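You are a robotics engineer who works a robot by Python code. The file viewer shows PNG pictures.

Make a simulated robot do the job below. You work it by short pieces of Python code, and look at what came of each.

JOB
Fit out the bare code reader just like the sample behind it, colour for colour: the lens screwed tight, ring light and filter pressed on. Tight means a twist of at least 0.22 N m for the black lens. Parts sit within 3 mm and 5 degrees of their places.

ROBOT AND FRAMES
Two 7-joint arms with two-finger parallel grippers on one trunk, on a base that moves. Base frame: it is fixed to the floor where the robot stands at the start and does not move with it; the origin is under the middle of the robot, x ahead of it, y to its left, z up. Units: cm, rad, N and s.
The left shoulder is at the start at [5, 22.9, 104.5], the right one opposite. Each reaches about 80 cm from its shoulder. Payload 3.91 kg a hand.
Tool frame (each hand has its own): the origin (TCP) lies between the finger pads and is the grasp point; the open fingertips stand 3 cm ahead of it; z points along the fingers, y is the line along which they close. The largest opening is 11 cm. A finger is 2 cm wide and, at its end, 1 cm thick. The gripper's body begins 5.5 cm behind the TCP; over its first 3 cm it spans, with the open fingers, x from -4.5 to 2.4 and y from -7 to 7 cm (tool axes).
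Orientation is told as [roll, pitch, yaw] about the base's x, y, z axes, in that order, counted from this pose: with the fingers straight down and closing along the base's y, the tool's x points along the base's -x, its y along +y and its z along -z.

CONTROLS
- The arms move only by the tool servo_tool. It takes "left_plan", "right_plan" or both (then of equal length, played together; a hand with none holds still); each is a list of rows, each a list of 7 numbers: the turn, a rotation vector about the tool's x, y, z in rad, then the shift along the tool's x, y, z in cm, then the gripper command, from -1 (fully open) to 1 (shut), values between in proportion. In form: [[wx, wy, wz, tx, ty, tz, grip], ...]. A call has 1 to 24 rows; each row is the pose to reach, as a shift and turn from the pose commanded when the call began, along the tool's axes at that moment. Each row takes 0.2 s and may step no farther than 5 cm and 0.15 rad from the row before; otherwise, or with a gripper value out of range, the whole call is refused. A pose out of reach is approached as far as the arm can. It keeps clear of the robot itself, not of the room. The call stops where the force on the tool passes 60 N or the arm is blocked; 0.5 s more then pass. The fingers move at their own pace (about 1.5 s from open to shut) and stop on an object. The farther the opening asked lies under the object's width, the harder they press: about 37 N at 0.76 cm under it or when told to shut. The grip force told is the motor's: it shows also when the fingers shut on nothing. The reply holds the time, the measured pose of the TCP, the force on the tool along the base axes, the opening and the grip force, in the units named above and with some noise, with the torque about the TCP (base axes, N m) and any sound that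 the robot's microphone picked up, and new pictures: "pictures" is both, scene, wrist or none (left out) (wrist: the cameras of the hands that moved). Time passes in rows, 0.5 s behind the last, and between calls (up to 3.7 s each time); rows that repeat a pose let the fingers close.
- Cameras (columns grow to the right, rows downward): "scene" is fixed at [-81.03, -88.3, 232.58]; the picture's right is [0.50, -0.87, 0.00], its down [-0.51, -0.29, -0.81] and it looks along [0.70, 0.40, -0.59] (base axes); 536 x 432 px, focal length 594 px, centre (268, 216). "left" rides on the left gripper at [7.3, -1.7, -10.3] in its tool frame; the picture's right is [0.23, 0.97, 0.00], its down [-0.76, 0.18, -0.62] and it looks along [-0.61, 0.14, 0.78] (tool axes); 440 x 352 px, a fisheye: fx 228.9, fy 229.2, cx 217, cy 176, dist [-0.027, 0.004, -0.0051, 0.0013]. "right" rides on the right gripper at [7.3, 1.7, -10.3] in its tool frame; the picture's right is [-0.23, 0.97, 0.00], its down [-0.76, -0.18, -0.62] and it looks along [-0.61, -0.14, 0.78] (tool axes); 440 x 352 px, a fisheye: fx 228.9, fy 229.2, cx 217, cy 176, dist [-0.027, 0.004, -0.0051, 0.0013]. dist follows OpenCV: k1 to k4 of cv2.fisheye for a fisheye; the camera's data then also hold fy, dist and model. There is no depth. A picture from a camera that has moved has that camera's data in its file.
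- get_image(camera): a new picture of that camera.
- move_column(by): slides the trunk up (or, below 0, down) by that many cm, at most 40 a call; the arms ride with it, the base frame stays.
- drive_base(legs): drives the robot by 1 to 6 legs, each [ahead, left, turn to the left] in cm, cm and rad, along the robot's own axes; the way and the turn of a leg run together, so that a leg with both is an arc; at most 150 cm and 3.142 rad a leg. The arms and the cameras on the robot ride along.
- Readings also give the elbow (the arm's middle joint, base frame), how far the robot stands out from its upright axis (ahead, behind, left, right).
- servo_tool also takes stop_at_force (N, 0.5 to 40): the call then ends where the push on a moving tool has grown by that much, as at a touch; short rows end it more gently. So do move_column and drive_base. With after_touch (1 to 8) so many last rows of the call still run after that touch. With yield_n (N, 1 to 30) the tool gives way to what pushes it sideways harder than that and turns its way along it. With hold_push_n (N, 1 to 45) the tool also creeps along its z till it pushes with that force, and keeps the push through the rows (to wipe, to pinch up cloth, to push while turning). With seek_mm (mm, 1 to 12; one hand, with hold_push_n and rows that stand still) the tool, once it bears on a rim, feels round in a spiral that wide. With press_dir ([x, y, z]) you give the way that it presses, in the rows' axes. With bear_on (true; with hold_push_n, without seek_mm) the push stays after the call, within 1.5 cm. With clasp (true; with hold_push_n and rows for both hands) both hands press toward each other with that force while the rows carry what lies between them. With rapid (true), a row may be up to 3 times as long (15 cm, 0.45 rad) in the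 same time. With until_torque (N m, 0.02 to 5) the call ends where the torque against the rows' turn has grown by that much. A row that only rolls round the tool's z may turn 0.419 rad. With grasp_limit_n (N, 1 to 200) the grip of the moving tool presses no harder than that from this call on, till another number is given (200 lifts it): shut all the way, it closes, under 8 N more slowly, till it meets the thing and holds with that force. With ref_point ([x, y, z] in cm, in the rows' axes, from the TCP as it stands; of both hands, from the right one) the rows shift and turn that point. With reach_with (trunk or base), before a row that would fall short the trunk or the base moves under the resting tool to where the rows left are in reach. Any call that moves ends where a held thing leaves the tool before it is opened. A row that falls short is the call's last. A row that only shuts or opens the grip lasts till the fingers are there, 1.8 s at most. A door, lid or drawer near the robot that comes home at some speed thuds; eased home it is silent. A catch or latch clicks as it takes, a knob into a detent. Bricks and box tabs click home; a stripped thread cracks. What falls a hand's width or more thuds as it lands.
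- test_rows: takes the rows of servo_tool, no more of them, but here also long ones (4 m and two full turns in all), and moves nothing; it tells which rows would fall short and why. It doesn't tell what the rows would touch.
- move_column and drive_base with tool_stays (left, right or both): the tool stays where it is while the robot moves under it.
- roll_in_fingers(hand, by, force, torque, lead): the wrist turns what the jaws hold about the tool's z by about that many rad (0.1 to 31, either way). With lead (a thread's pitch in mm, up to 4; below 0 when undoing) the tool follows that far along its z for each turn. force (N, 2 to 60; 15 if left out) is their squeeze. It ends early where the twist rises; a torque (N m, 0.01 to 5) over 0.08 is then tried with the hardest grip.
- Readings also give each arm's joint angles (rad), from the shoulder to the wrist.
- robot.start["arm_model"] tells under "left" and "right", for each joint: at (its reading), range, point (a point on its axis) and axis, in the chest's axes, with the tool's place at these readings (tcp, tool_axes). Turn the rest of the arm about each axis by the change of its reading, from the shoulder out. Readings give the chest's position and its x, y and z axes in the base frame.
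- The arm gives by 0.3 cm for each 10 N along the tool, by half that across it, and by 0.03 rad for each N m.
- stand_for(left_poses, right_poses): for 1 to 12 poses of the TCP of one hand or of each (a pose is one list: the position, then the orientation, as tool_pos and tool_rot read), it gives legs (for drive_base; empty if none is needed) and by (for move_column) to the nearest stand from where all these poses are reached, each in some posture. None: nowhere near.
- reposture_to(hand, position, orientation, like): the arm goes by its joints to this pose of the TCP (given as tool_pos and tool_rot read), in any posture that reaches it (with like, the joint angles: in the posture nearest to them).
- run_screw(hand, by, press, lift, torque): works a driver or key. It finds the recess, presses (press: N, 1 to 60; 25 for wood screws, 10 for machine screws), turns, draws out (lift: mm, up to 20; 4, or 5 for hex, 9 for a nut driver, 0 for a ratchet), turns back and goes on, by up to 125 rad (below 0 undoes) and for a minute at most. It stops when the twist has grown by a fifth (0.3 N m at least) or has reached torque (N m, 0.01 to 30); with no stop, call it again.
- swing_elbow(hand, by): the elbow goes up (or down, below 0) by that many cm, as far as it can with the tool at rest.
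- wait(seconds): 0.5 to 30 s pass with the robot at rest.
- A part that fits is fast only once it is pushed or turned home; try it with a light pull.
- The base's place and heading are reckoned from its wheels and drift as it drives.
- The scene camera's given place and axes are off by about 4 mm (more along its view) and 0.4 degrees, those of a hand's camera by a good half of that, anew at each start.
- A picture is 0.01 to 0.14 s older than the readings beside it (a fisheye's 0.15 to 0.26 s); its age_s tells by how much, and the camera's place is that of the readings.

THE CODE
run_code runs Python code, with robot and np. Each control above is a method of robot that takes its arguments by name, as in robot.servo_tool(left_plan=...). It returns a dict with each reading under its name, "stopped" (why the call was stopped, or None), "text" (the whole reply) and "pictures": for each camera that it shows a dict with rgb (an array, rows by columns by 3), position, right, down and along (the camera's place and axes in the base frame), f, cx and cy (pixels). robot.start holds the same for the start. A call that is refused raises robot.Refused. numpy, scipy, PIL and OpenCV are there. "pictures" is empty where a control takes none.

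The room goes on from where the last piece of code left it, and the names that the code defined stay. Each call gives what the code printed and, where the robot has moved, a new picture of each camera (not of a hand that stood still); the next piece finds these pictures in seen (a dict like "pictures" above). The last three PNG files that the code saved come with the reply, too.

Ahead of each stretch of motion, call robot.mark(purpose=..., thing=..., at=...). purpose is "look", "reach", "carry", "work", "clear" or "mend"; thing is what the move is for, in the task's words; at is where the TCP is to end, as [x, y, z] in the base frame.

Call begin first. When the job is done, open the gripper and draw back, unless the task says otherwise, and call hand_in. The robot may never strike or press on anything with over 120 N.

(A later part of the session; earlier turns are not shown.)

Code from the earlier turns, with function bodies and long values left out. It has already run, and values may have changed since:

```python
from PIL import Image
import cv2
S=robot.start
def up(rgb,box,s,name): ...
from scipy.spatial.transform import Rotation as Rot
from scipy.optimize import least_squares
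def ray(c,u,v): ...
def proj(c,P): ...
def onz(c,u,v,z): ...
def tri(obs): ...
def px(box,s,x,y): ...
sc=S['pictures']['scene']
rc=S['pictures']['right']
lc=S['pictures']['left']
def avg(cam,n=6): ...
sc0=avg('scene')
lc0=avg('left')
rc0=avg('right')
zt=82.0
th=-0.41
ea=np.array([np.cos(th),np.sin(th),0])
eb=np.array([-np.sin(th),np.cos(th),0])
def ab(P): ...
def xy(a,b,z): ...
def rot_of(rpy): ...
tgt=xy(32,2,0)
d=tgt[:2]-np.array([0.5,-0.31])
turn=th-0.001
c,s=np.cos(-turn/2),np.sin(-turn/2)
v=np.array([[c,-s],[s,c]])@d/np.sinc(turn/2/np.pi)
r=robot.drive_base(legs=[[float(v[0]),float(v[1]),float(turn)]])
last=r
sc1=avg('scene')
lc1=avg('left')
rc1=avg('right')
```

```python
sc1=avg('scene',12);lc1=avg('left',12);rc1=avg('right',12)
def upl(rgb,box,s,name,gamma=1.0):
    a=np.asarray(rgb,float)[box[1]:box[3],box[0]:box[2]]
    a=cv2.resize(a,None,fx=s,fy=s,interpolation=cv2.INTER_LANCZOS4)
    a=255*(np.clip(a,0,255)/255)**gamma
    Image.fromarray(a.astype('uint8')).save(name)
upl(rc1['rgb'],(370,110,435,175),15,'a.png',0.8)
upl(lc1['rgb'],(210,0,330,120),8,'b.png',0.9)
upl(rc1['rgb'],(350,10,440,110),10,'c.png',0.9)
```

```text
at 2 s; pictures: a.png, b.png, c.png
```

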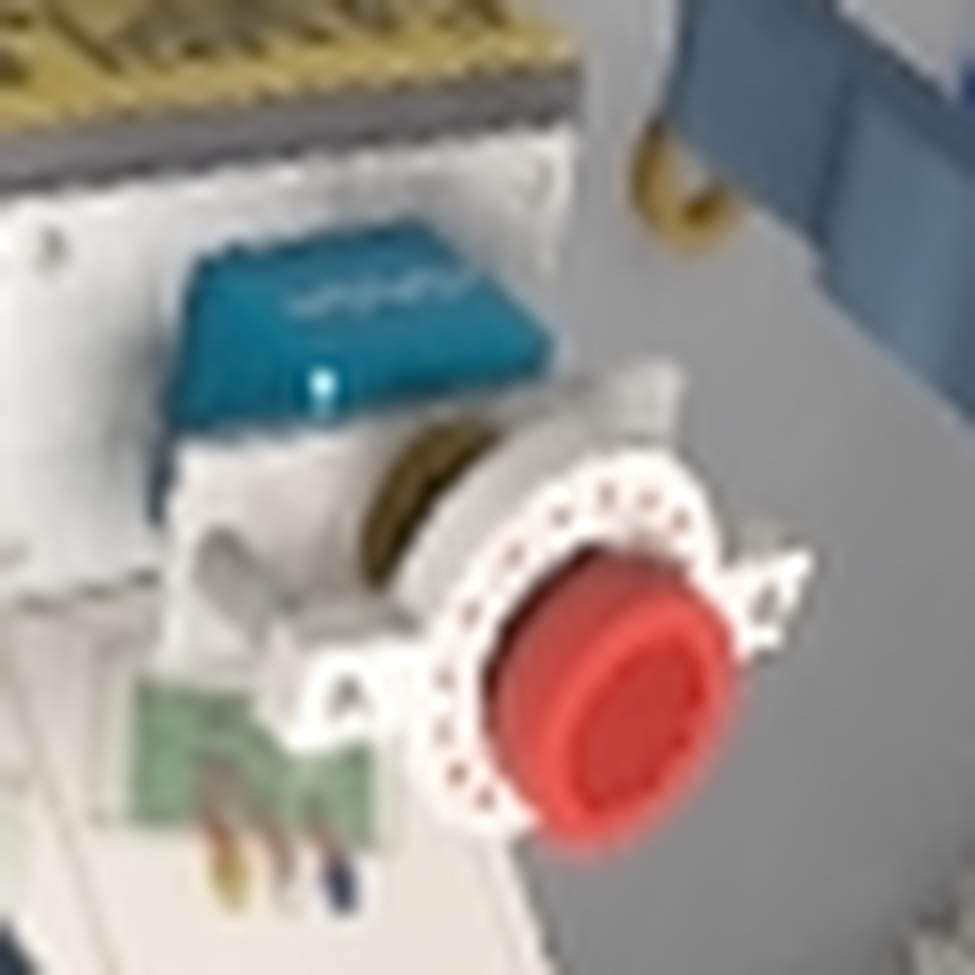

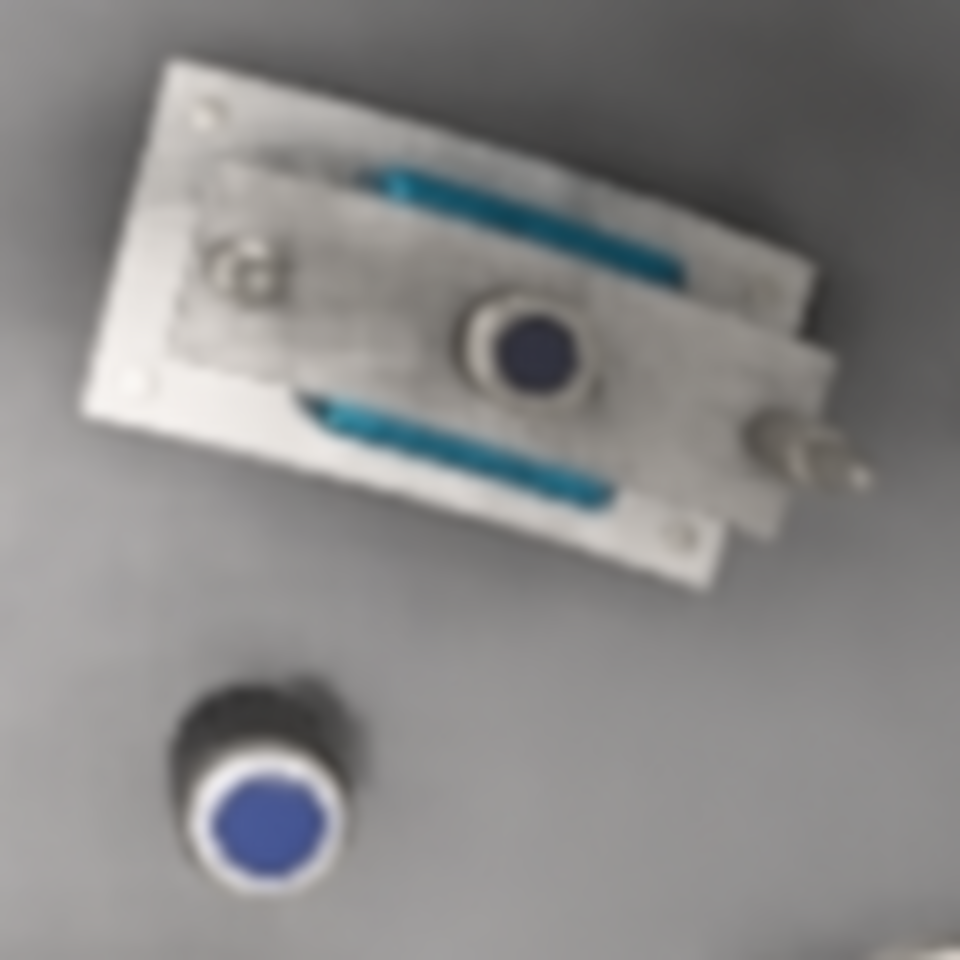

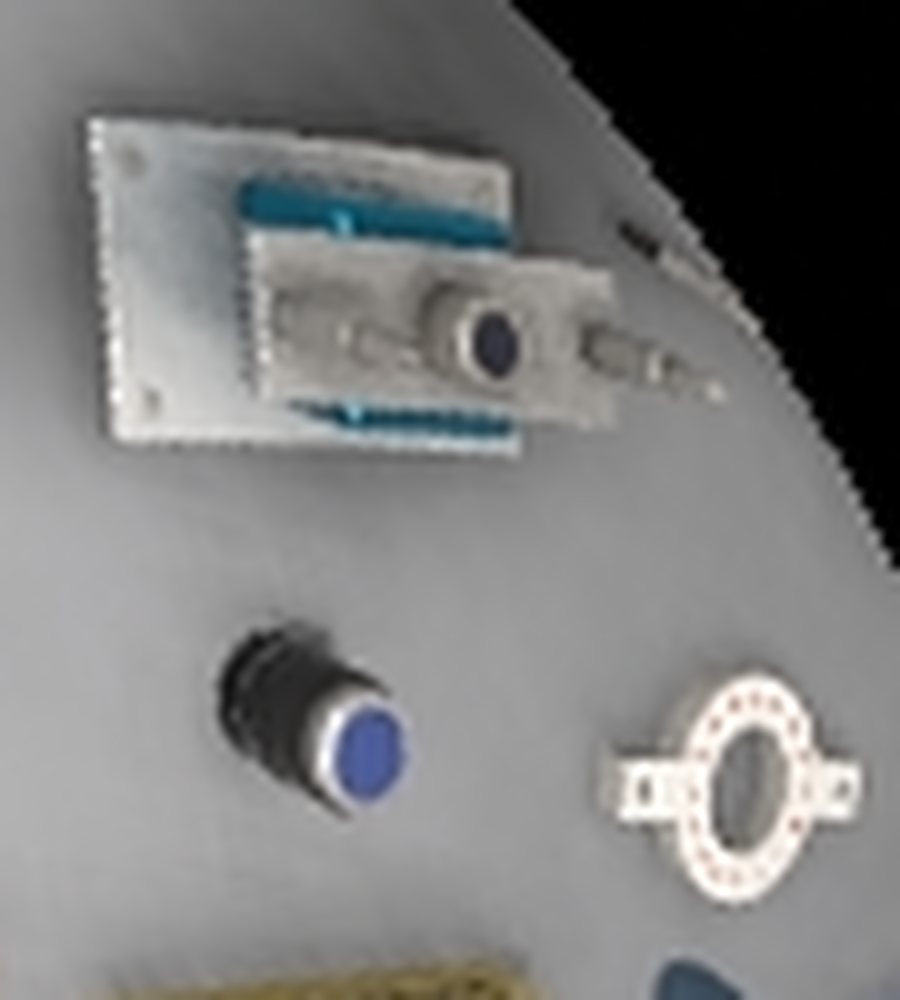

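```python
Lb=(210,0);Rb=(350,10)
def L(x,y): return (lc1,*px(Lb,8,x,y))
def Rr(x,y): return (rc1,*px(Rb,10,x,y))
pts={
'neck':[L(537,355),Rr(494,345)],
'lens':[L(270,826),Rr(368,753)],
'postL_tip':[L(858,477),Rr(714,391)],
'postR_tip':[L(243,272),Rr(412,353)],
'plate nr':[L(170,58),Rr(88,118)],
'plate fr':[L(80,412),Rr(115,442)],
'plate nl':[L(820,262),Rr(510,160)],
'plate fl':[L(708,590),Rr(520,455)],
'top nl':[L(836,356),Rr(614,270)],
'top fl':[L(770,542),Rr(617,426)],
'top fr':[L(165,355),Rr(258,400)],
'top nr':[L(215,162),Rr(248,230)],
'rl holeR':[(lc1,*px((0,40),3,924,265)),Rr(644,790)],
'rl holeL':[(lc1,*px((0,40),3,1043,301)),Rr(843,792)],
'filter':[(lc1,*px((0,40),3,503,230)),(rc1,*px((140,40),4,798,272))],
's holeR':[(lc1,*px((0,40),3,609,488)),(rc1,*px((370,110),15,345,697))],
's holeL':[(lc1,*px((0,40),3,800,516)),(rc1,*px((370,110),15,768,602))],
}
P={}
for k,o in pts.items():
    X,e=tri(o);P[k]=X;print(k,X,ab(X),e, 'scene px',proj(sc1,X)[0])
print('ring', tri([(sc1,*px((230,170),6,459,322)),(rc1,*px((370,110),15,690,180))]))
upl(sc1['rgb'],(260,195,330,290),11,'a.png',0.9)
upl(lc1['rgb'],(290,100,370,200),10,'b.png',1.2)
upl(lc1['rgb'],(180,120,290,230),9,'c.png',1.0)
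```

```text
neck [67.291 -8.135 93.295] [64.957 19.362 93.295] [0.11, 0.11] scene px [278.463 253.996]
lens [ 76.613 -13.866  90.368] [75.79  17.821 90.368] [0.05, 0.05] scene px [303.587 251.097]
postL_tip [69.277 -3.556 96.213] [64.953 24.353 96.213] [0.1, 0.1] scene px [270.304 241.021]
postR_tip [ 65.032 -13.112  96.449] [64.869 13.896 96.449] [0.16, 0.16] scene px [287.667 255.085]
plate nr [ 60.851 -12.889  86.541] [60.945 12.435 86.541] [0.14, 0.14] scene px [281.166 282.307]
plate fr [ 68.137 -16.066  86.608] [68.894 12.425 86.608] [0.08, 0.08] scene px [298.154 273.472]
plate nl [66.258 -0.138 86.954] [60.821 26.285 86.954] [0.15, 0.15] scene px [258.45  261.775]
plate fl [73.567 -3.419 87.045] [68.833 26.189 87.045] [0.1, 0.1] scene px [275.437 253.623]
top nl [67.723 -2.043 91.986] [62.925 25.121 91.986] [0.14, 0.14] scene px [264.708 250.904]
top fl [71.304 -3.703 92.086] [66.87  25.027 92.086] [0.14, 0.14] scene px [273.27  246.844]
top fr [ 66.737 -14.33   91.309] [66.918 13.46  91.309] [0.1, 0.1] scene px [292.544 264.413]
top nr [ 63.211 -12.792  91.273] [63.071 13.465 91.273] [0.17, 0.17] scene px [284.23 268.64]
rl holeR [84.385 -2.024 87.561] [78.198 31.78  87.561] [0.04, 0.04] scene px [285.619 236.444]
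rl holeL [88.098  7.072 88.037] [77.977 41.603 88.037] [0.09, 0.09] scene px [270.319 223.873]
filter [ 77.881 -27.611  86.57 ] [82.432  5.722 86.57 ] [0.12, 0.12] scene px [337.598 268.668]
s holeR [ 87.241 -22.375 100.45 ] [ 88.929  14.254 100.45 ] [0.07, 0.07] scene px [337.666 221.741]
s holeL [ 91.141 -12.903 100.649] [ 88.73   24.496 100.649] [0.1, 0.1] scene px [319.376 208.865]
ring (array([88.844, -8.604, 93.776]), [0.12, 0.12])
at 2 s; pictures: a.png, b.png, c.png
```

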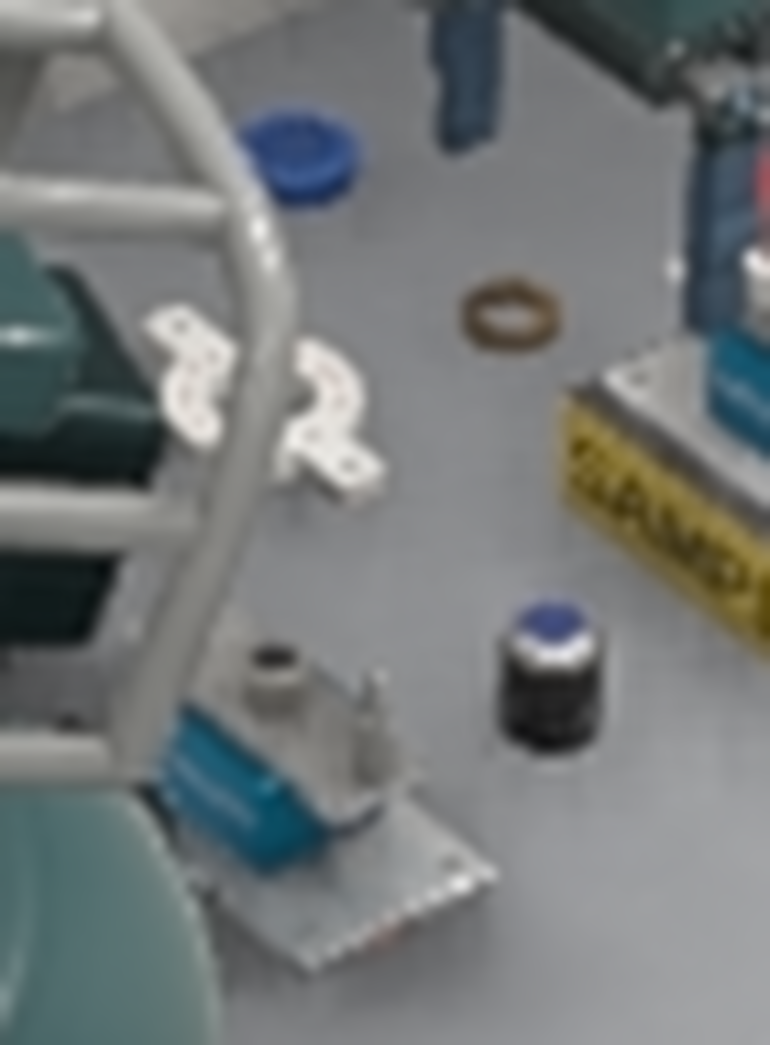

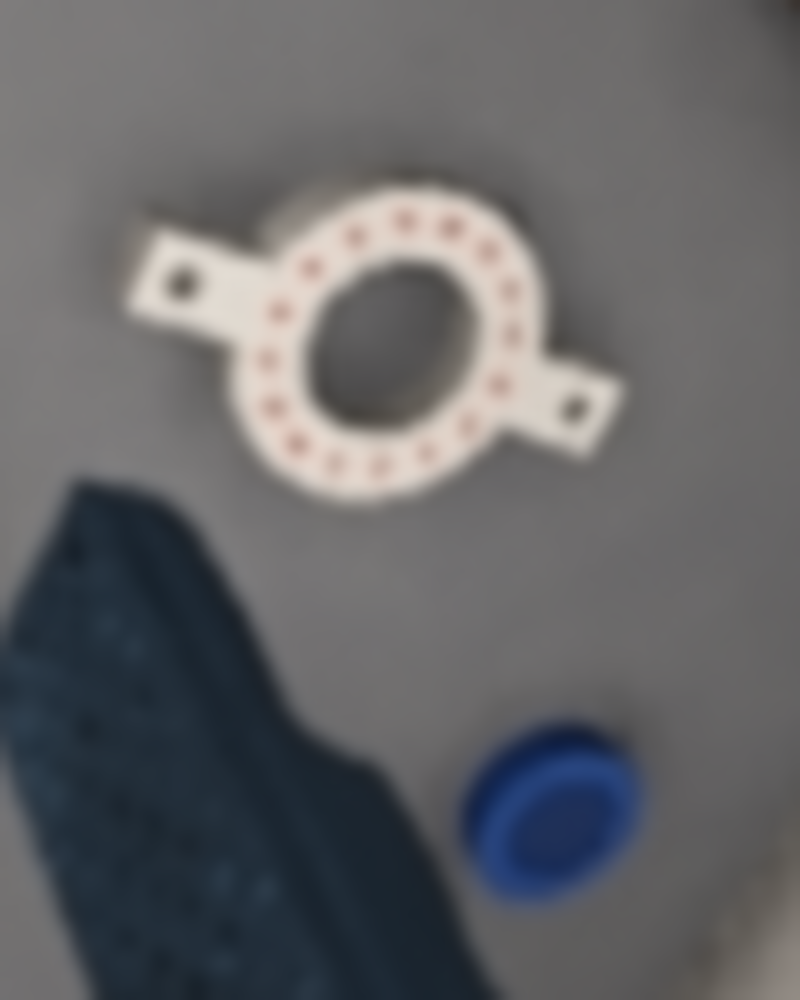

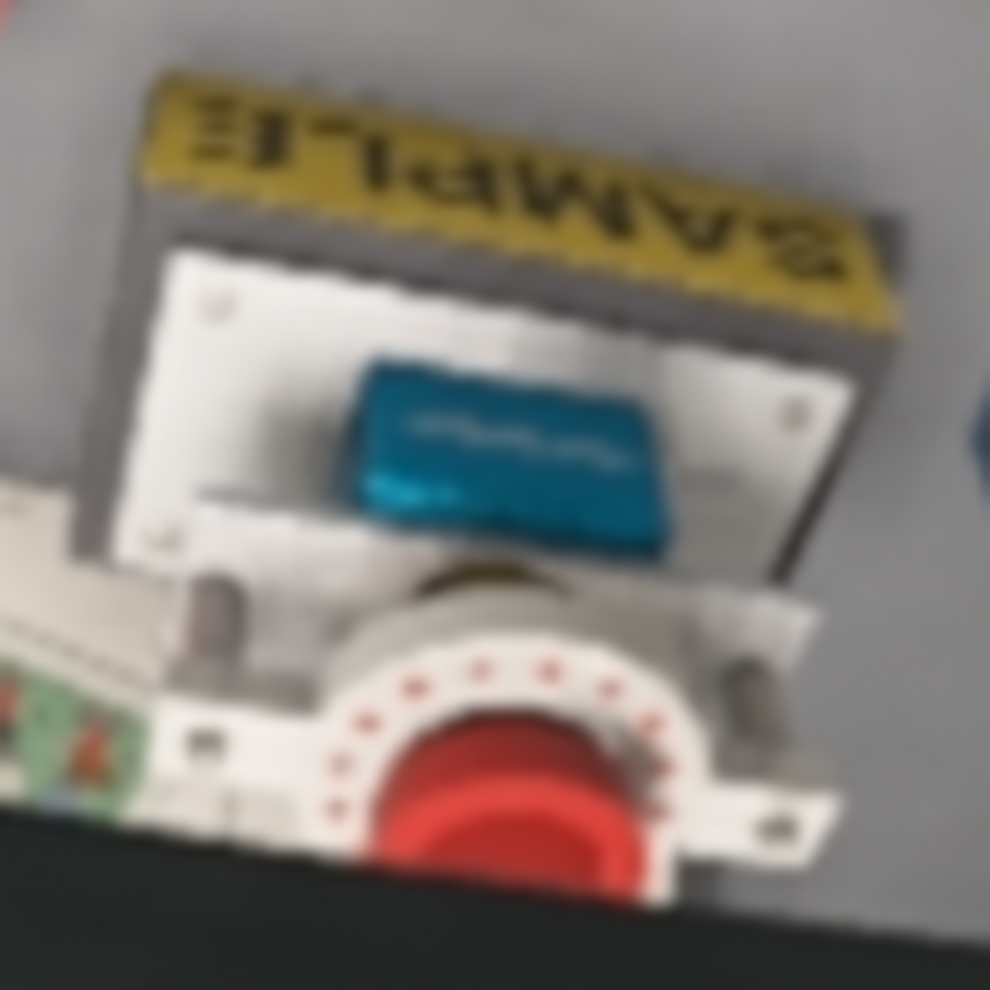

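```python
for z in (85.5,86,86.5):
    print(z,ab(onz(sc1,306-5.7,223.2-0.4,z)), ab(onz(rc1,*px((370,110),15,690,180),z)))
for n,(x,y) in dict(ped_nr_top=(143,182),ped_nl_top=(900,335),ped_fr=(72,555),rl_earL=(843,792),rl_earL2=(808,868)).items():
    for z in (89.5,100.5): print(n,z,ab(onz(lc1,*px((180,120),9,x,y),z)))
print('board',ab(onz(lc1,80,155,85.5)),ab(onz(rc1,266,164,85.5)),ab(onz(rc1,355,148,85.5)))
cmd={}
def meas(r,h): return np.array(r[h+'_tool_pos'],float),rot_of(r[h+'_tool_rot'])
def sync(r,h): cmd[h]=meas(r,h)
for h in ('left','right'): sync(last,h)
gw={'left':11.0,'right':11.0}
def G(w): return float(np.clip(1-2*w/11,-1,1))
def Ryaw(y,roll=0,pitch=0): return rot_of([roll,pitch,y])
def row(h,p,R,w):
    p0,R0=cmd[h]
    return [float(x) for x in list(Rot.from_matrix(R0.T@R).as_rotvec())+list(R0.T@(np.array(p)-p0))]+[G(w)]
from scipy.interpolate import BSpline
def path(h,ctrl,R1,w1=None,n=None,vmax=4.0,wmax=0.125,rspan=(0,1),gspan=(0,1)):
    """smooth B-spline from the commanded pose via control points to the last one"""
    p0,R0=cmd[h]; C=np.array([p0]+[np.array(c,float) for c in ctrl]); k=min(3,len(C)-1)
    t=np.r_[[0]*k,np.linspace(0,1,len(C)-k+1),[1]*k]; sp=BSpline(t,C,k)
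    u=np.linspace(0,1,400);Q=sp(u);s=np.r_[0,np.cumsum(np.linalg.norm(np.diff(Q,axis=0),axis=1))]
    rv=Rot.from_matrix(R0.T@R1).as_rotvec(); w0=gw[h]; w1=w0 if w1 is None else w1
    def make(n):
        out=[]
        for i in range(1,n+1):
            x=i/n; e=0.3*x+0.7*(3*x*x-2*x**3)
            p=sp(np.interp(e*s[-1],s,u)) if s[-1]>1e-6 else C[-1]
            fr=np.clip((e-rspan[0])/(rspan[1]-rspan[0]),0,1); fg=np.clip((e-gspan[0])/(gspan[1]-gspan[0]),0,1)
            out.append((p,R0@Rot.from_rotvec(rv*fr).as_matrix(),w0+(w1-w0)*fg))
        return out
    if n: return make(n)
    for n in range(2,60):
        o=make(n); pp=[(p0,R0,0)]+o
        if max(np.linalg.norm(pp[i+1][0]-pp[i][0]) for i in range(n))<=vmax and max(np.linalg.norm(Rot.from_matrix(pp[i][1].T@pp[i+1][1]).as_rotvec()) for i in range(n))<=wmax: return o
def rows(h,o): return [row(h,*x) for x in o]
def brief(r,h):
    p=np.array(r[h+'_tool_pos'])
    print('t',r['t'],'stopped',r['stopped'],'| ab',ab(p),'rot',r[h+'_tool_rot'],'F',r[h+'_ft_force'],'T',r[h+'_wrist_torque'],'w',r[h+'_width'],'gf',r[h+'_gripper_force'])
    print('  joints',r[h+'_joint angles'],'elbow ab',ab(np.array(r[h+'_elbow'])),'chest',r['chest position'])
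    extra=[l for l in r['text'].split('\n') if l.split(':')[0] not in S or l.split(':')[0]=='stopped']
    if extra: print('  ',extra)
def go(h,o,**kw):
    global last
    r=robot.servo_tool(**{h+'_plan':rows(h,o)},**kw); last=r
    gw[h]=o[-1][2]
    if r['stopped'] or kw.get('hold_push_n') or kw.get('yield_n'): sync(r,h)
    else: cmd[h]=(np.array(o[-1][0],float),o[-1][1])
    brief(r,h); return r
def test(h,o): print(robot.test_rows(**{h+'_plan':rows(h,o)})['text'])
def mark(pu,thing,p): robot.mark(purpose=pu,thing=thing,at=[round(float(x),1) for x in p])
for dy in (0,-0.5,-0.9,0.5):
    print(dy); test('left',[(xy(87,35,103),Ryaw(th+dy),6),(xy(90.5,34,88.7),Ryaw(th+dy),6),(xy(80,34,104),Ryaw(th+dy),6),(xy(65,19.3,100),Ryaw(th+dy),6),(xy(65,19.3,94.7),Ryaw(th+dy),6)])
```

```text
85.5 [90.457 37.436 85.5  ] [90.331 37.209 85.5  ]
86 [90.016 36.924 86.   ] [90.009 36.634 86.   ]
86.5 [89.576 36.412 86.5  ] [89.687 36.059 86.5  ]
ped_nr_top 89.5 [84.758 11.627 89.5  ]
ped_nr_top 100.5 [ 78.431  11.42  100.5  ]
ped_nl_top 89.5 [84.745 27.75  89.5  ]
ped_nl_top 100.5 [ 78.422  22.525 100.5  ]
ped_fr 89.5 [94.548 11.64  89.5  ]
ped_fr 100.5 [ 85.173  11.429 100.5  ]
rl_earL 89.5 [98.106 31.762 89.5  ]
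rl_earL 100.5 [ 87.624  25.288 100.5  ]
rl_earL2 89.5 [101.039  31.963  89.5  ]
rl_earL2 100.5 [ 89.644  25.426 100.5  ]
board [ 95.952 -14.89   85.5  ] [ 95.949 -14.831  85.5  ] [96.222 12.374 85.5  ]
0
every row is in reach
-0.5
left hand would fall short: row 1, 2, 3 (row 1: joint 6, 7 at its end (1 is at the shoulder); short by 4.6 cm and 0.07 rad; another posture of the arm reaches the last pose; with reach_with the robot looks for a place from which the rows are in reach)
-0.9
left hand would fall short: row 1, 2, 3, 4 (row 1: joint 6, 7 at its end (1 is at the shoulder); short by 10.4 cm and 0.314 rad; another posture of the arm reaches the last pose; with reach_with the robot looks for a place from which the rows are in reach)
0.5
every row is in reach
at 2 s; pictures: scene
```

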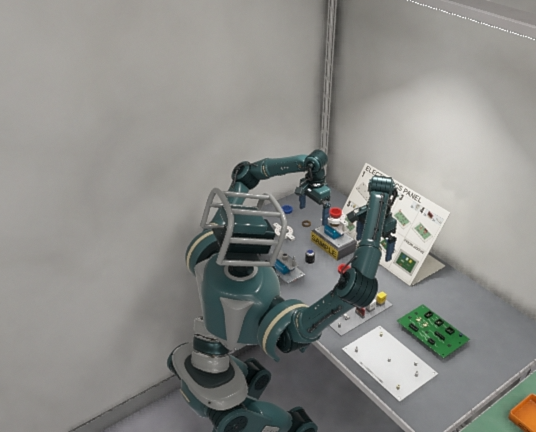

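```python
R0=Ryaw(th)
goal=xy(89.8,36.8,95.5)
o=path('left',[xy(74,30,113),xy(88.5,37,109),goal],R0,w1=5.6)
print(len(o)); test('left',o)
mark("reach","brass spacer ring",xy(90,36.8,88.8))
r=go('left',o)
lc2=avg('left',10); rc2=avg('right',4)
upl(lc2['rgb'],(0,0,440,260),3,'a.png',1.0)
upl(lc2['rgb'],(160,60,280,180),8,'b.png',1.0)
```

```text
14
every row is in reach
t 5.8 stopped None | ab [90.033 36.874 95.27 ] rot [0.001, 0.003, -0.409] F [0.4, -0.1, -1.0] T [0.05, 0.02, 0.0] w 5.63 gf 0.0
  joints [1.932, 0.682, -1.953, 0.995, -1.258, 1.604, -2.871] elbow ab [ 60.445  42.987 112.91 ] chest [29.82, -10.46, 104.56]
   ["left joints allow a turn about the tool's z of: [0.0, -5.934]"]
at 6 s; pictures: scene, left, a.png, b.png
```

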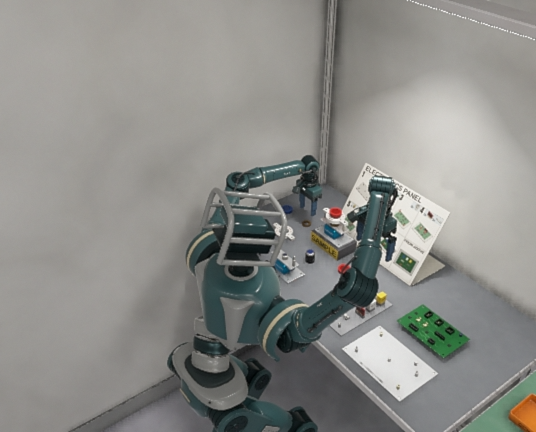

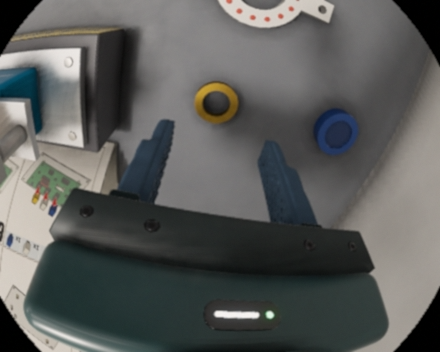

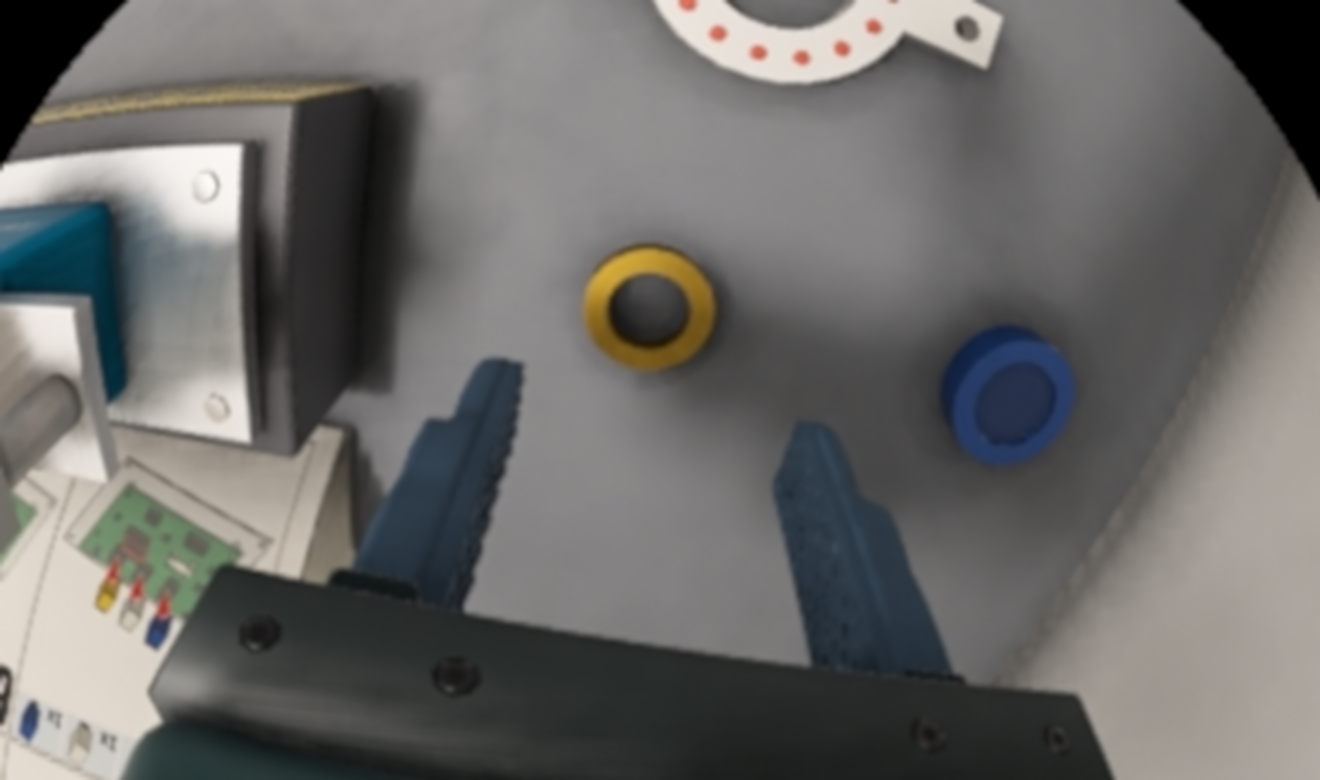

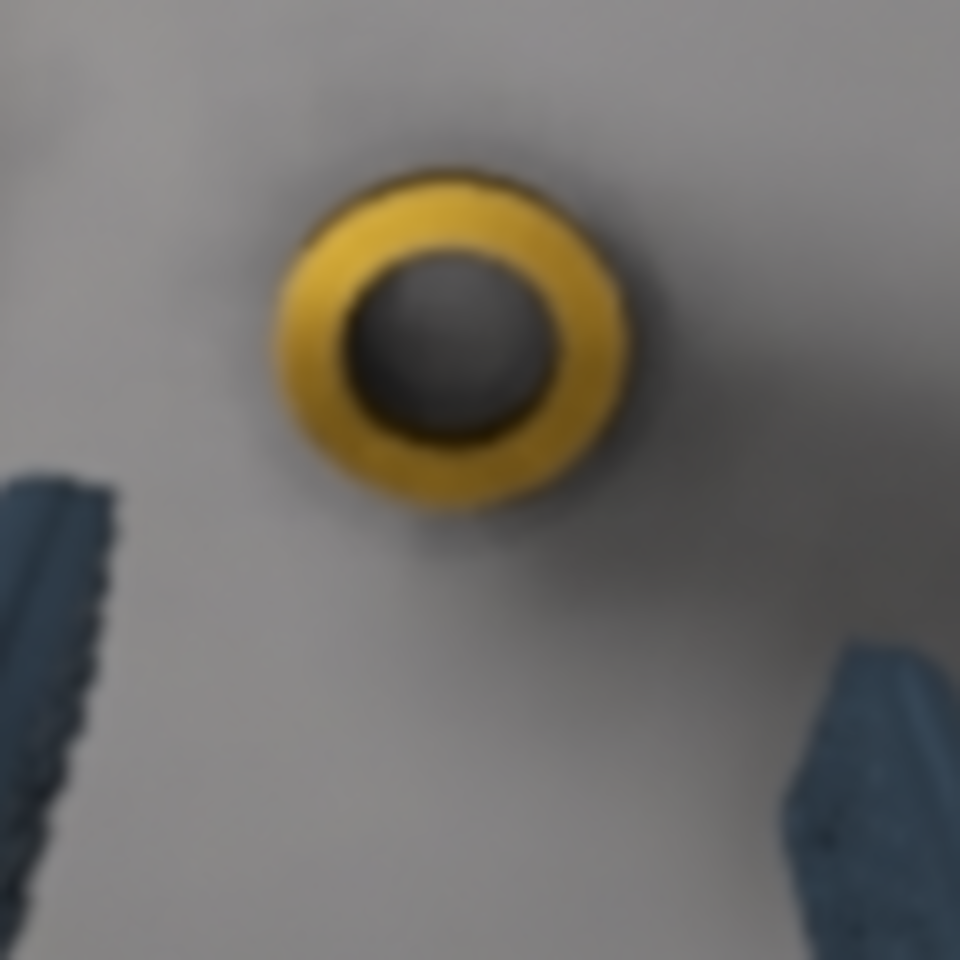

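```python
def avg(cam,n=8):
    ims=[];cs=[]
    for i in range(n):
        r=robot.get_image(camera=cam); c=r['pictures'][cam]; ims.append(np.asarray(c['rgb'],float)); cs.append(c)
    c=dict(c); c['rgb']=np.mean(ims,0)
    c['pstd']=np.std([x['position'] for x in cs],0)
    for k in ('position','right','down','along'): c[k]=np.mean([x[k] for x in cs],0)
    return c
lc2=avg('left',12);print(lc2['pstd'],lc2['position'],last['pictures']['left']['position'])
MNT={'left':(np.array([7.3,-1.7,-10.3]),),'right':(np.array([7.3,1.7,-10.3]),)}
for h,cs in (('left',[(S,S['pictures']['left']),(last,last['pictures']['left'])]),('right',[(S,S['pictures']['right'])])):
    for r,c in cs:
        p,R=meas(r,h); print(h,R.T@(c['position']-p),R.T@c['right'],R.T@c['down'],R.T@c['along'])
p,R=meas(last,'left'); w=last['left_width']
for sy in (-1,1):
    for sx in (1,-1):
        print(sy,sx,proj(lc2,p+R@np.array([sx*1,sy*w/2,3]))[0])
upl(lc2['rgb'],(140,110,200,170),15,'a.png',0.8)
upl(lc2['rgb'],(245,130,305,190),15,'b.png',0.8)
print(tri([(lc2,322,8.7),(lc1,*px((290,100),10,575,409)),Rr(843,792)]))
print(tri([(lc2,322,8.7),(lc1,*px((290,100),10,575,409))]))
print('blue',tri([(lc2,338.3,133),(lc1,*px((290,100),10,558,822))]))
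```

```text
Traceback (most recent call last):
  File "code10", line 10, in <module>
    lc2=avg('left',12);print(lc2['pstd'],lc2['position'],last['pictures']['left']['position'])
                                                         ~~~~~~~~~~~~~~~~^^^^^^^^
KeyError: 'left'
at 6 s; pictures: none, as the robot has not moved
```

```python
print(lc2['pstd'],lc2['position'],seen.keys())
for h,cs in (('left',[(S,S['pictures']['left']),(last,lc2)]),('right',[(S,S['pictures']['right']),(last,rc2)])):
    for r,c in cs:
        p,R=meas(r,h); print(h,R.T@(c['position']-p),R.T@c['right'],R.T@c['down'],R.T@c['along'])
p,R=meas(last,'left'); w=last['left_width']
for sy in (-1,1):
    for sx in (1,-1):
        print(sy,sx,proj(lc2,p+R@np.array([sx*1,sy*w/2,3]))[0])
upl(lc2['rgb'],(140,110,200,170),15,'a.png',0.8)
upl(lc2['rgb'],(245,130,305,190),15,'b.png',0.8)
print(tri([(lc2,322,8.7),(lc1,*px((290,100),10,575,409)),Rr(843,792)]))
print(tri([(lc2,322,8.7),(lc1,*px((290,100),10,575,409))]))
print('blue',tri([(lc2,338.3,133),(lc1,*px((290,100),10,558,822))]))
```

```text
[0. 0. 0.] [ 89.74  -0.71 105.43] dict_keys(['scene', 'right', 'left'])
left [  7.239  -1.86  -10.293] [0.228 0.974 0.001] [-0.763  0.179 -0.621] [-0.605  0.141  0.783]
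left [  7.48   -1.737 -10.139] [0.227 0.974 0.   ] [-0.761  0.178 -0.625] [-0.608  0.142  0.781]
right [  7.361   1.452 -10.176] [-0.227  0.974 -0.001] [-0.761 -0.178 -0.624] [-0.608 -0.141  0.782]
right [  7.404   1.668 -10.329] [-0.228  0.974 -0.001] [-0.761 -0.178 -0.623] [-0.607 -0.141  0.782]
-1 1 [177.205 121.19 ]
-1 -1 [173.204 147.297]
1 1 [261.568 138.758]
1 -1 [252.346 162.592]
(array([88.912,  7.843, 87.093]), [0.08, 0.21, 0.14])
(array([88.962,  7.945, 86.779]), [0.11, 0.11])
blue (array([101.263,   9.727,  86.506]), [0.12, 0.12])
at 6 s; pictures: a.png, b.png
```

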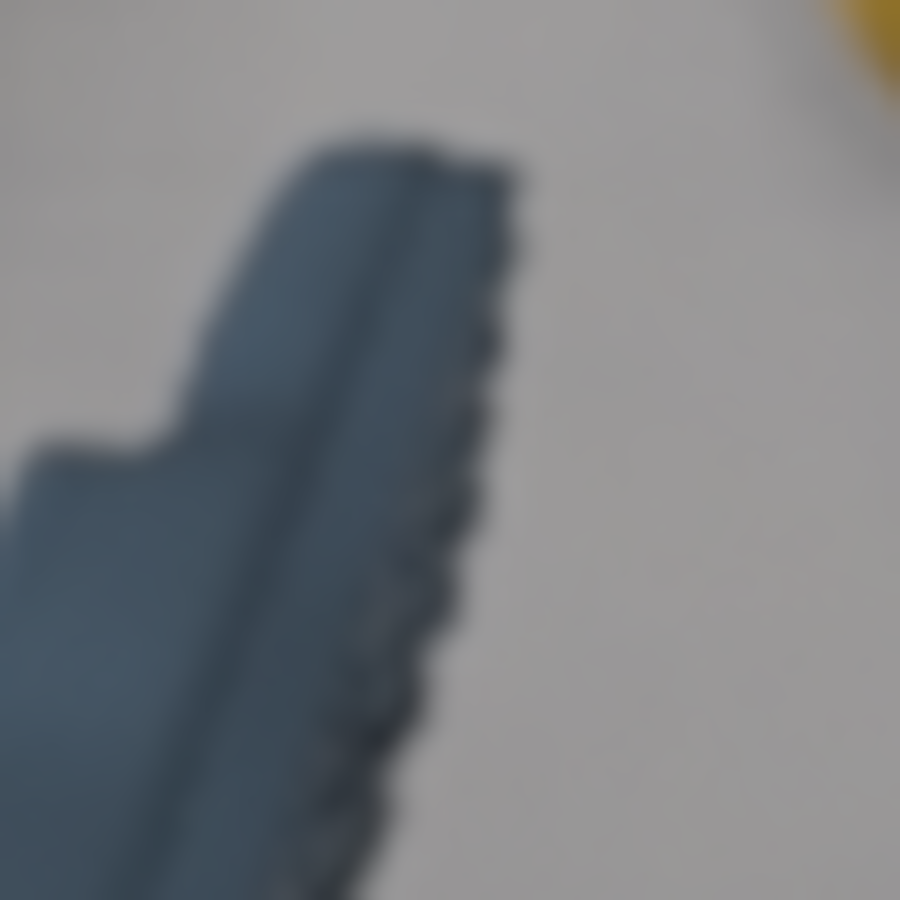

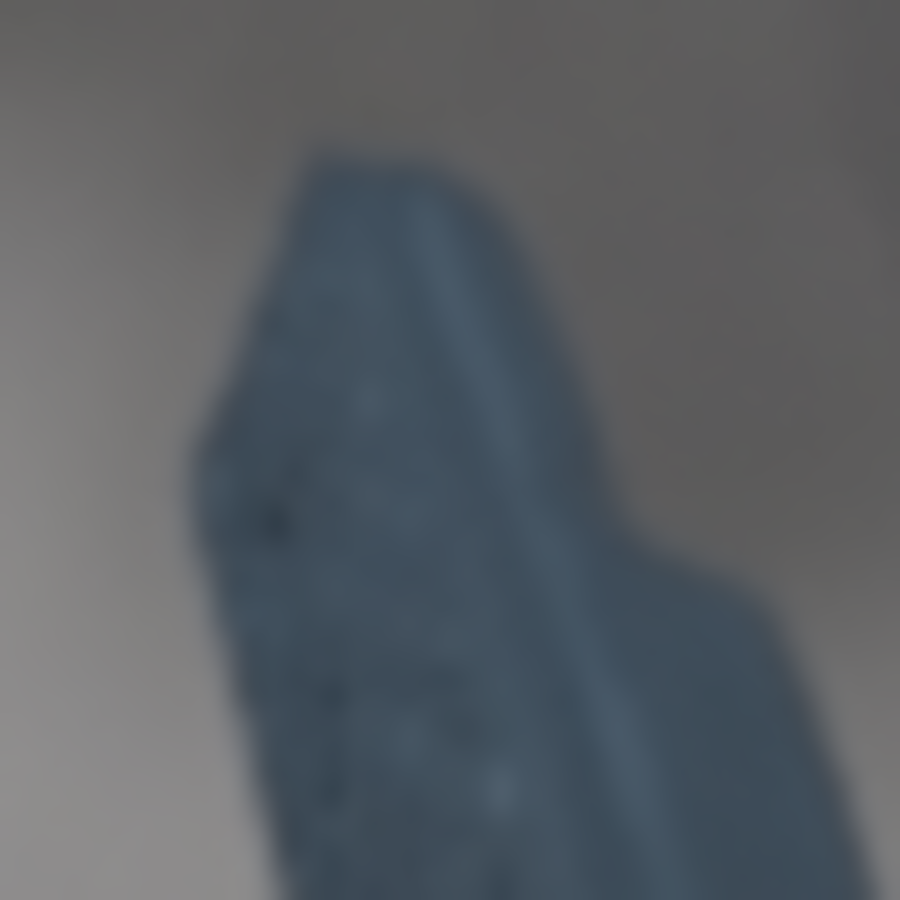

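```python
from scipy.ndimage import map_coordinates, gaussian_filter
def orth(M):
    U,_,Vt=np.linalg.svd(M); return U@Vt
CM={'left':orth(np.array([[0.2275,0.9738,0],[-0.761,0.178,-0.6235],[-0.607,0.142,0.782]]).T),
    'right':orth(np.array([[-0.2275,0.9738,0],[-0.761,-0.178,-0.6235],[-0.607,-0.142,0.782]]).T)}
CP={'left':np.array([7.33,-1.71,-10.27]),'right':np.array([7.33,1.71,-10.27])}
def tcp_of(c,h='left'):
    R=orth(np.array([c['right'],c['down'],c['along']]).T)@CM[h].T
    return np.array(c['position'])-R@CP[h],R
def rpy(R): return Rot.from_matrix(R@np.diag([-1,1,-1.])).as_euler('xyz')
for c in (lc1,lc2): p,R=tcp_of(c); print(ab(p),rpy(R))
def samp(img,uv): return map_coordinates(img,[uv[:,1],uv[:,0]],order=3,mode='nearest')
def fitcirc(c,img,C,rad,sign,win=0.25,angs=None,it=3,verbose=True):
    """edge fit of a level circle at height C[2]; sign=+1: img rises outward. angles in table frame"""
    C=np.array(C,float); angs=np.linspace(0,2*np.pi,60,endpoint=False) if angs is None else np.radians(angs)
    for _ in range(it):
        Q=[]
        for t in angs:
            d=np.cos(t)*ea+np.sin(t)*eb; rs=np.linspace(rad-win,rad+win,61)
            v=samp(img,proj(c,C+rs[:,None]*d)); g=sign*np.gradient(gaussian_filter(v,1.5)); i=np.argmax(g)
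            if 0<i<60: Q.append(C+rs[i]*d)
        Q=np.array(Q)
        f=least_squares(lambda x:np.hypot(Q[:,0]-x[0],Q[:,1]-x[1])-x[2],[C[0],C[1],rad],loss='soft_l1',f_scale=0.02)
        C[:2]=f.x[:2];rad=f.x[2]
    if verbose: print('circle',ab(C),'dia',round(2*rad,3),'rms',round(float(np.std(f.fun)),3),len(Q))
    return C,rad,Q
def yel(c): a=c['rgb']; return (a[...,0]+a[...,1])/2-a[...,2]
for z in (85.5,86):
    C0=onz(lc2,216.2,103.1,z)
    Co,ro,_=fitcirc(lc2,yel(lc2),C0,1.95,-1); Ci,ri,_=fitcirc(lc2,yel(lc2),C0,1.2,1)
# table height: pedestal foot corner, seen in two left views and in the right view
print('ped foot',ab(tri([(lc2,*px((0,0),3,372,88)),(lc1,*px((180,120),9,868,213))])[0]))
print('ped top',ab(tri([(lc2,*px((0,0),3,293,103)),(lc1,*px((180,120),9,900,335))])[0]))
print('s plate',ab(tri([(lc2,*px((0,0),3,244,144)),(lc1,*px((180,120),9,855,380))])[0]))
print('s screw',ab(tri([(lc2,*px((0,0),3,205,186)),(lc1,*px((180,120),9,794,413))])[0]))
```

```text
[ 71.774  12.612 114.57 ] [ 0.     0.    -0.418]
[89.898 36.848 95.15 ] [ 0.001  0.002 -0.409]
circle [89.744 36.724 85.5  ] dia 4.0 rms 0.017 60
circle [89.754 36.718 85.5  ] dia 2.505 rms 0.008 60
circle [89.564 36.684 86.   ] dia 3.899 rms 0.016 60
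circle [89.575 36.678 86.   ] dia 2.442 rms 0.008 60
ped foot [83.99  27.469 85.92 ]
ped top [84.138 27.266 90.529]
s plate [85.02  26.414 91.222]
s screw [86.021 25.396 91.345]
at 6 s; pictures: none, as the robot has not moved
```

```python
def csync(h='left',n=6):
    c=avg(h,n); cmd[h]=tcp_of(c,h); print('true tcp',ab(cmd[h][0]),rpy(cmd[h][1])); return c
cmd['left']=tcp_of(lc2)
mark("reach","brass spacer ring",xy(89.57,36.68,88.6))
go('left',path('left',[xy(89.57,36.68,89.9)],R0,vmax=2.0))
lc3=csync(n=8)
C0=xy(89.57,36.68,86.0)
for z in (85.5,86,86.5):
    Ca=onz(lc2,216.2,103.1,z); fitcirc(lc2,yel(lc2),Ca,1.22,1); fitcirc(lc3,yel(lc3),Ca,1.22,1,win=0.35)
upl(lc3['rgb'],(120,50,320,210),5,'a.png')
```

```text
t 7.0 stopped None | ab [89.535 36.691 90.15 ] rot [-0.003, -0.001, -0.409] F [0.3, 0.4, 0.2] T [0.02, 0.01, 0.0] w 5.63 gf 0.0
  joints [1.871, 0.721, -1.991, 1.079, -1.267, 1.485, -2.836] elbow ab [ 60.372  43.958 111.15 ] chest [29.82, -10.44, 104.57]
   ["left joints allow a turn about the tool's z of: [0.175, -5.934]"]
true tcp [89.61  36.779 90.092] [-0.003 -0.001 -0.408]
circle [89.754 36.718 85.5  ] dia 2.505 rms 0.008 60
circle [89.794 36.844 85.5  ] dia 2.511 rms 0.018 60
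circle [89.575 36.678 86.   ] dia 2.442 rms 0.008 60
circle [89.541 36.785 86.   ] dia 2.426 rms 0.017 60
circle [89.395 36.637 86.5  ] dia 2.38 rms 0.008 60
circle [89.288 36.726 86.5  ] dia 2.342 rms 0.017 60
at 7 s; pictures: scene, left, a.png
```

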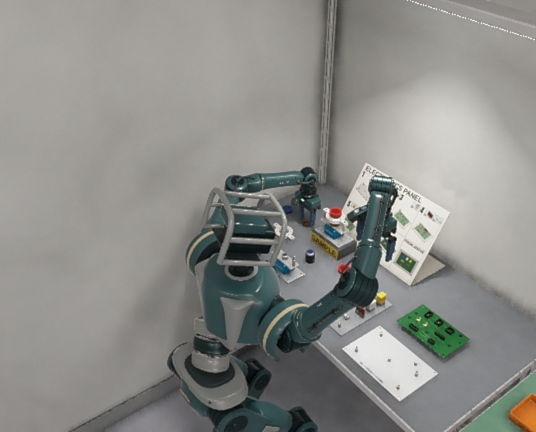

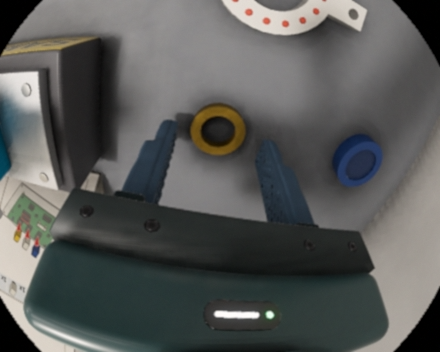

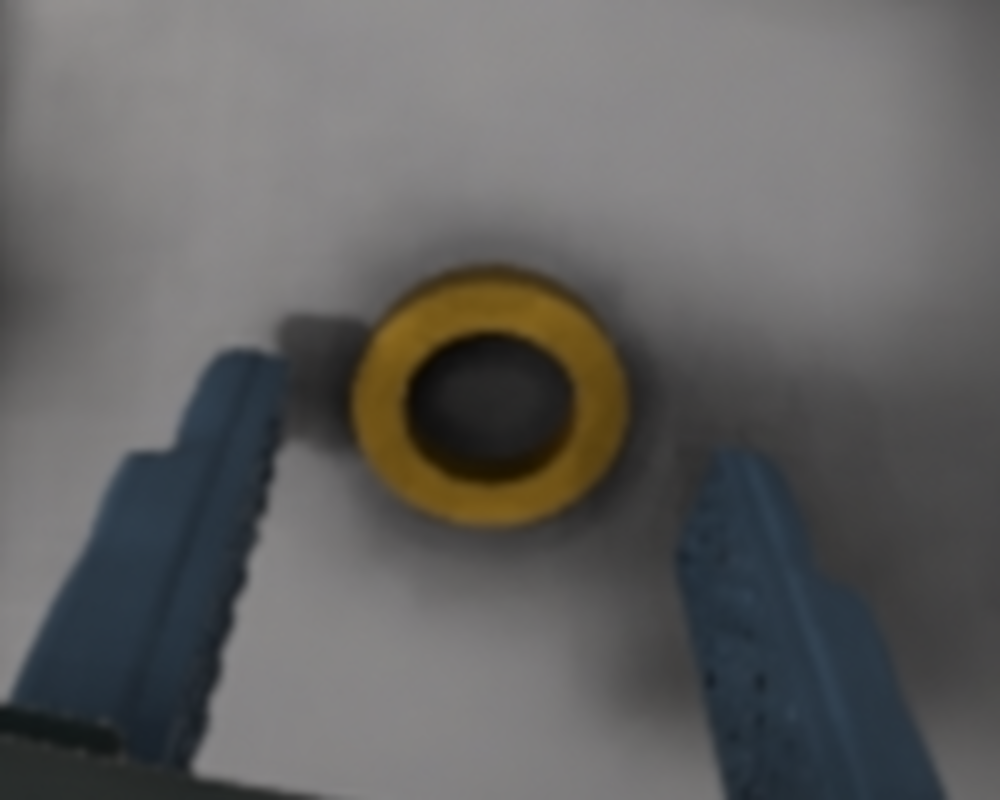

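```python
p0=cmd['left'][0]; g=xy(89.66,36.76,0)
o=[(np.array([g[0],g[1],z]),R0,5.6) for z in (89.6,89.15,88.8,88.55,88.35,88.2,88.05,87.9,87.75,87.6)]
r=go('left',o,stop_at_force=3)
lc4=csync(n=4)
```

```text
t 8.5 stopped stopped in row 5 (left hand): the force on the tool changed by as much as was asked; the commanded pose now lies on the row's line, as far along as the tool got | ab [89.469 36.618 89.01 ] rot [-0.003, -0.001, -0.409] F [-0.3, 0.6, 0.7] T [0.08, 0.0, 0.03] w 5.65 gf 0.4
  joints [1.85, 0.723, -1.99, 1.086, -1.276, 1.466, -2.831] elbow ab [ 60.563  44.019 110.23 ] chest [29.81, -10.46, 104.56]
   ["left joints allow a turn about the tool's z of: [0.175, -5.934]", "stopped in row 5 (left hand): the force on the tool changed by as much as was asked; the commanded pose now lies on the row's line, as far along as the tool got"]
true tcp [89.504 36.725 88.953] [-0.003 -0.001 -0.409]
at 8 s; pictures: scene, left
```

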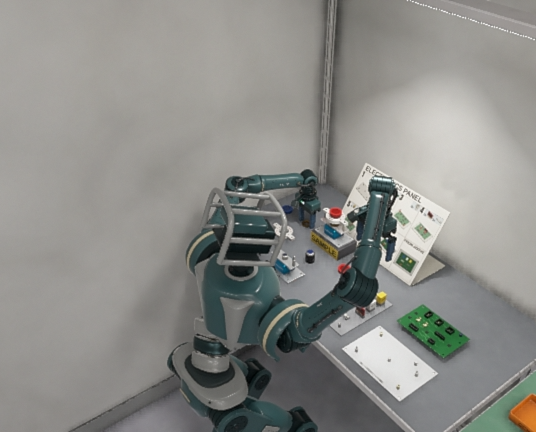

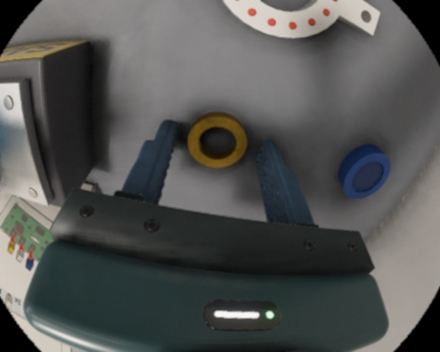

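```python
lc4=avg('left',12)
upl(lc4['rgb'],(145,95,295,185),8,'a.png',0.7)
for z in (85.5,86,86.5):
    Ca=onz(lc2,216.2,103.1,z); fitcirc(lc2,yel(lc2),Ca,1.22,1); fitcirc(lc3,yel(lc3),Ca,1.22,1,win=0.35); fitcirc(lc4,yel(lc4),Ca,1.22,1,win=0.35)
rc4=avg('right',8); sc4=avg('scene',8)
upl(sc4['rgb'],(280,195,330,240),16,'b.png',0.8)
upl(rc4['rgb'],(390,90,440,140),16,'c.png',0.8)
```

```text
circle [89.754 36.718 85.5  ] dia 2.505 rms 0.008 60
circle [89.794 36.844 85.5  ] dia 2.511 rms 0.018 60
circle [90.003 36.841 85.5  ] dia 2.598 rms 0.018 60
circle [89.575 36.678 86.   ] dia 2.442 rms 0.008 60
circle [89.541 36.785 86.   ] dia 2.426 rms 0.017 60
circle [89.719 36.774 86.   ] dia 2.504 rms 0.018 60
circle [89.395 36.637 86.5  ] dia 2.38 rms 0.008 60
circle [89.288 36.726 86.5  ] dia 2.342 rms 0.017 60
circle [89.432 36.71  86.5  ] dia 2.408 rms 0.017 60
at 8 s; pictures: a.png, b.png, c.png
```

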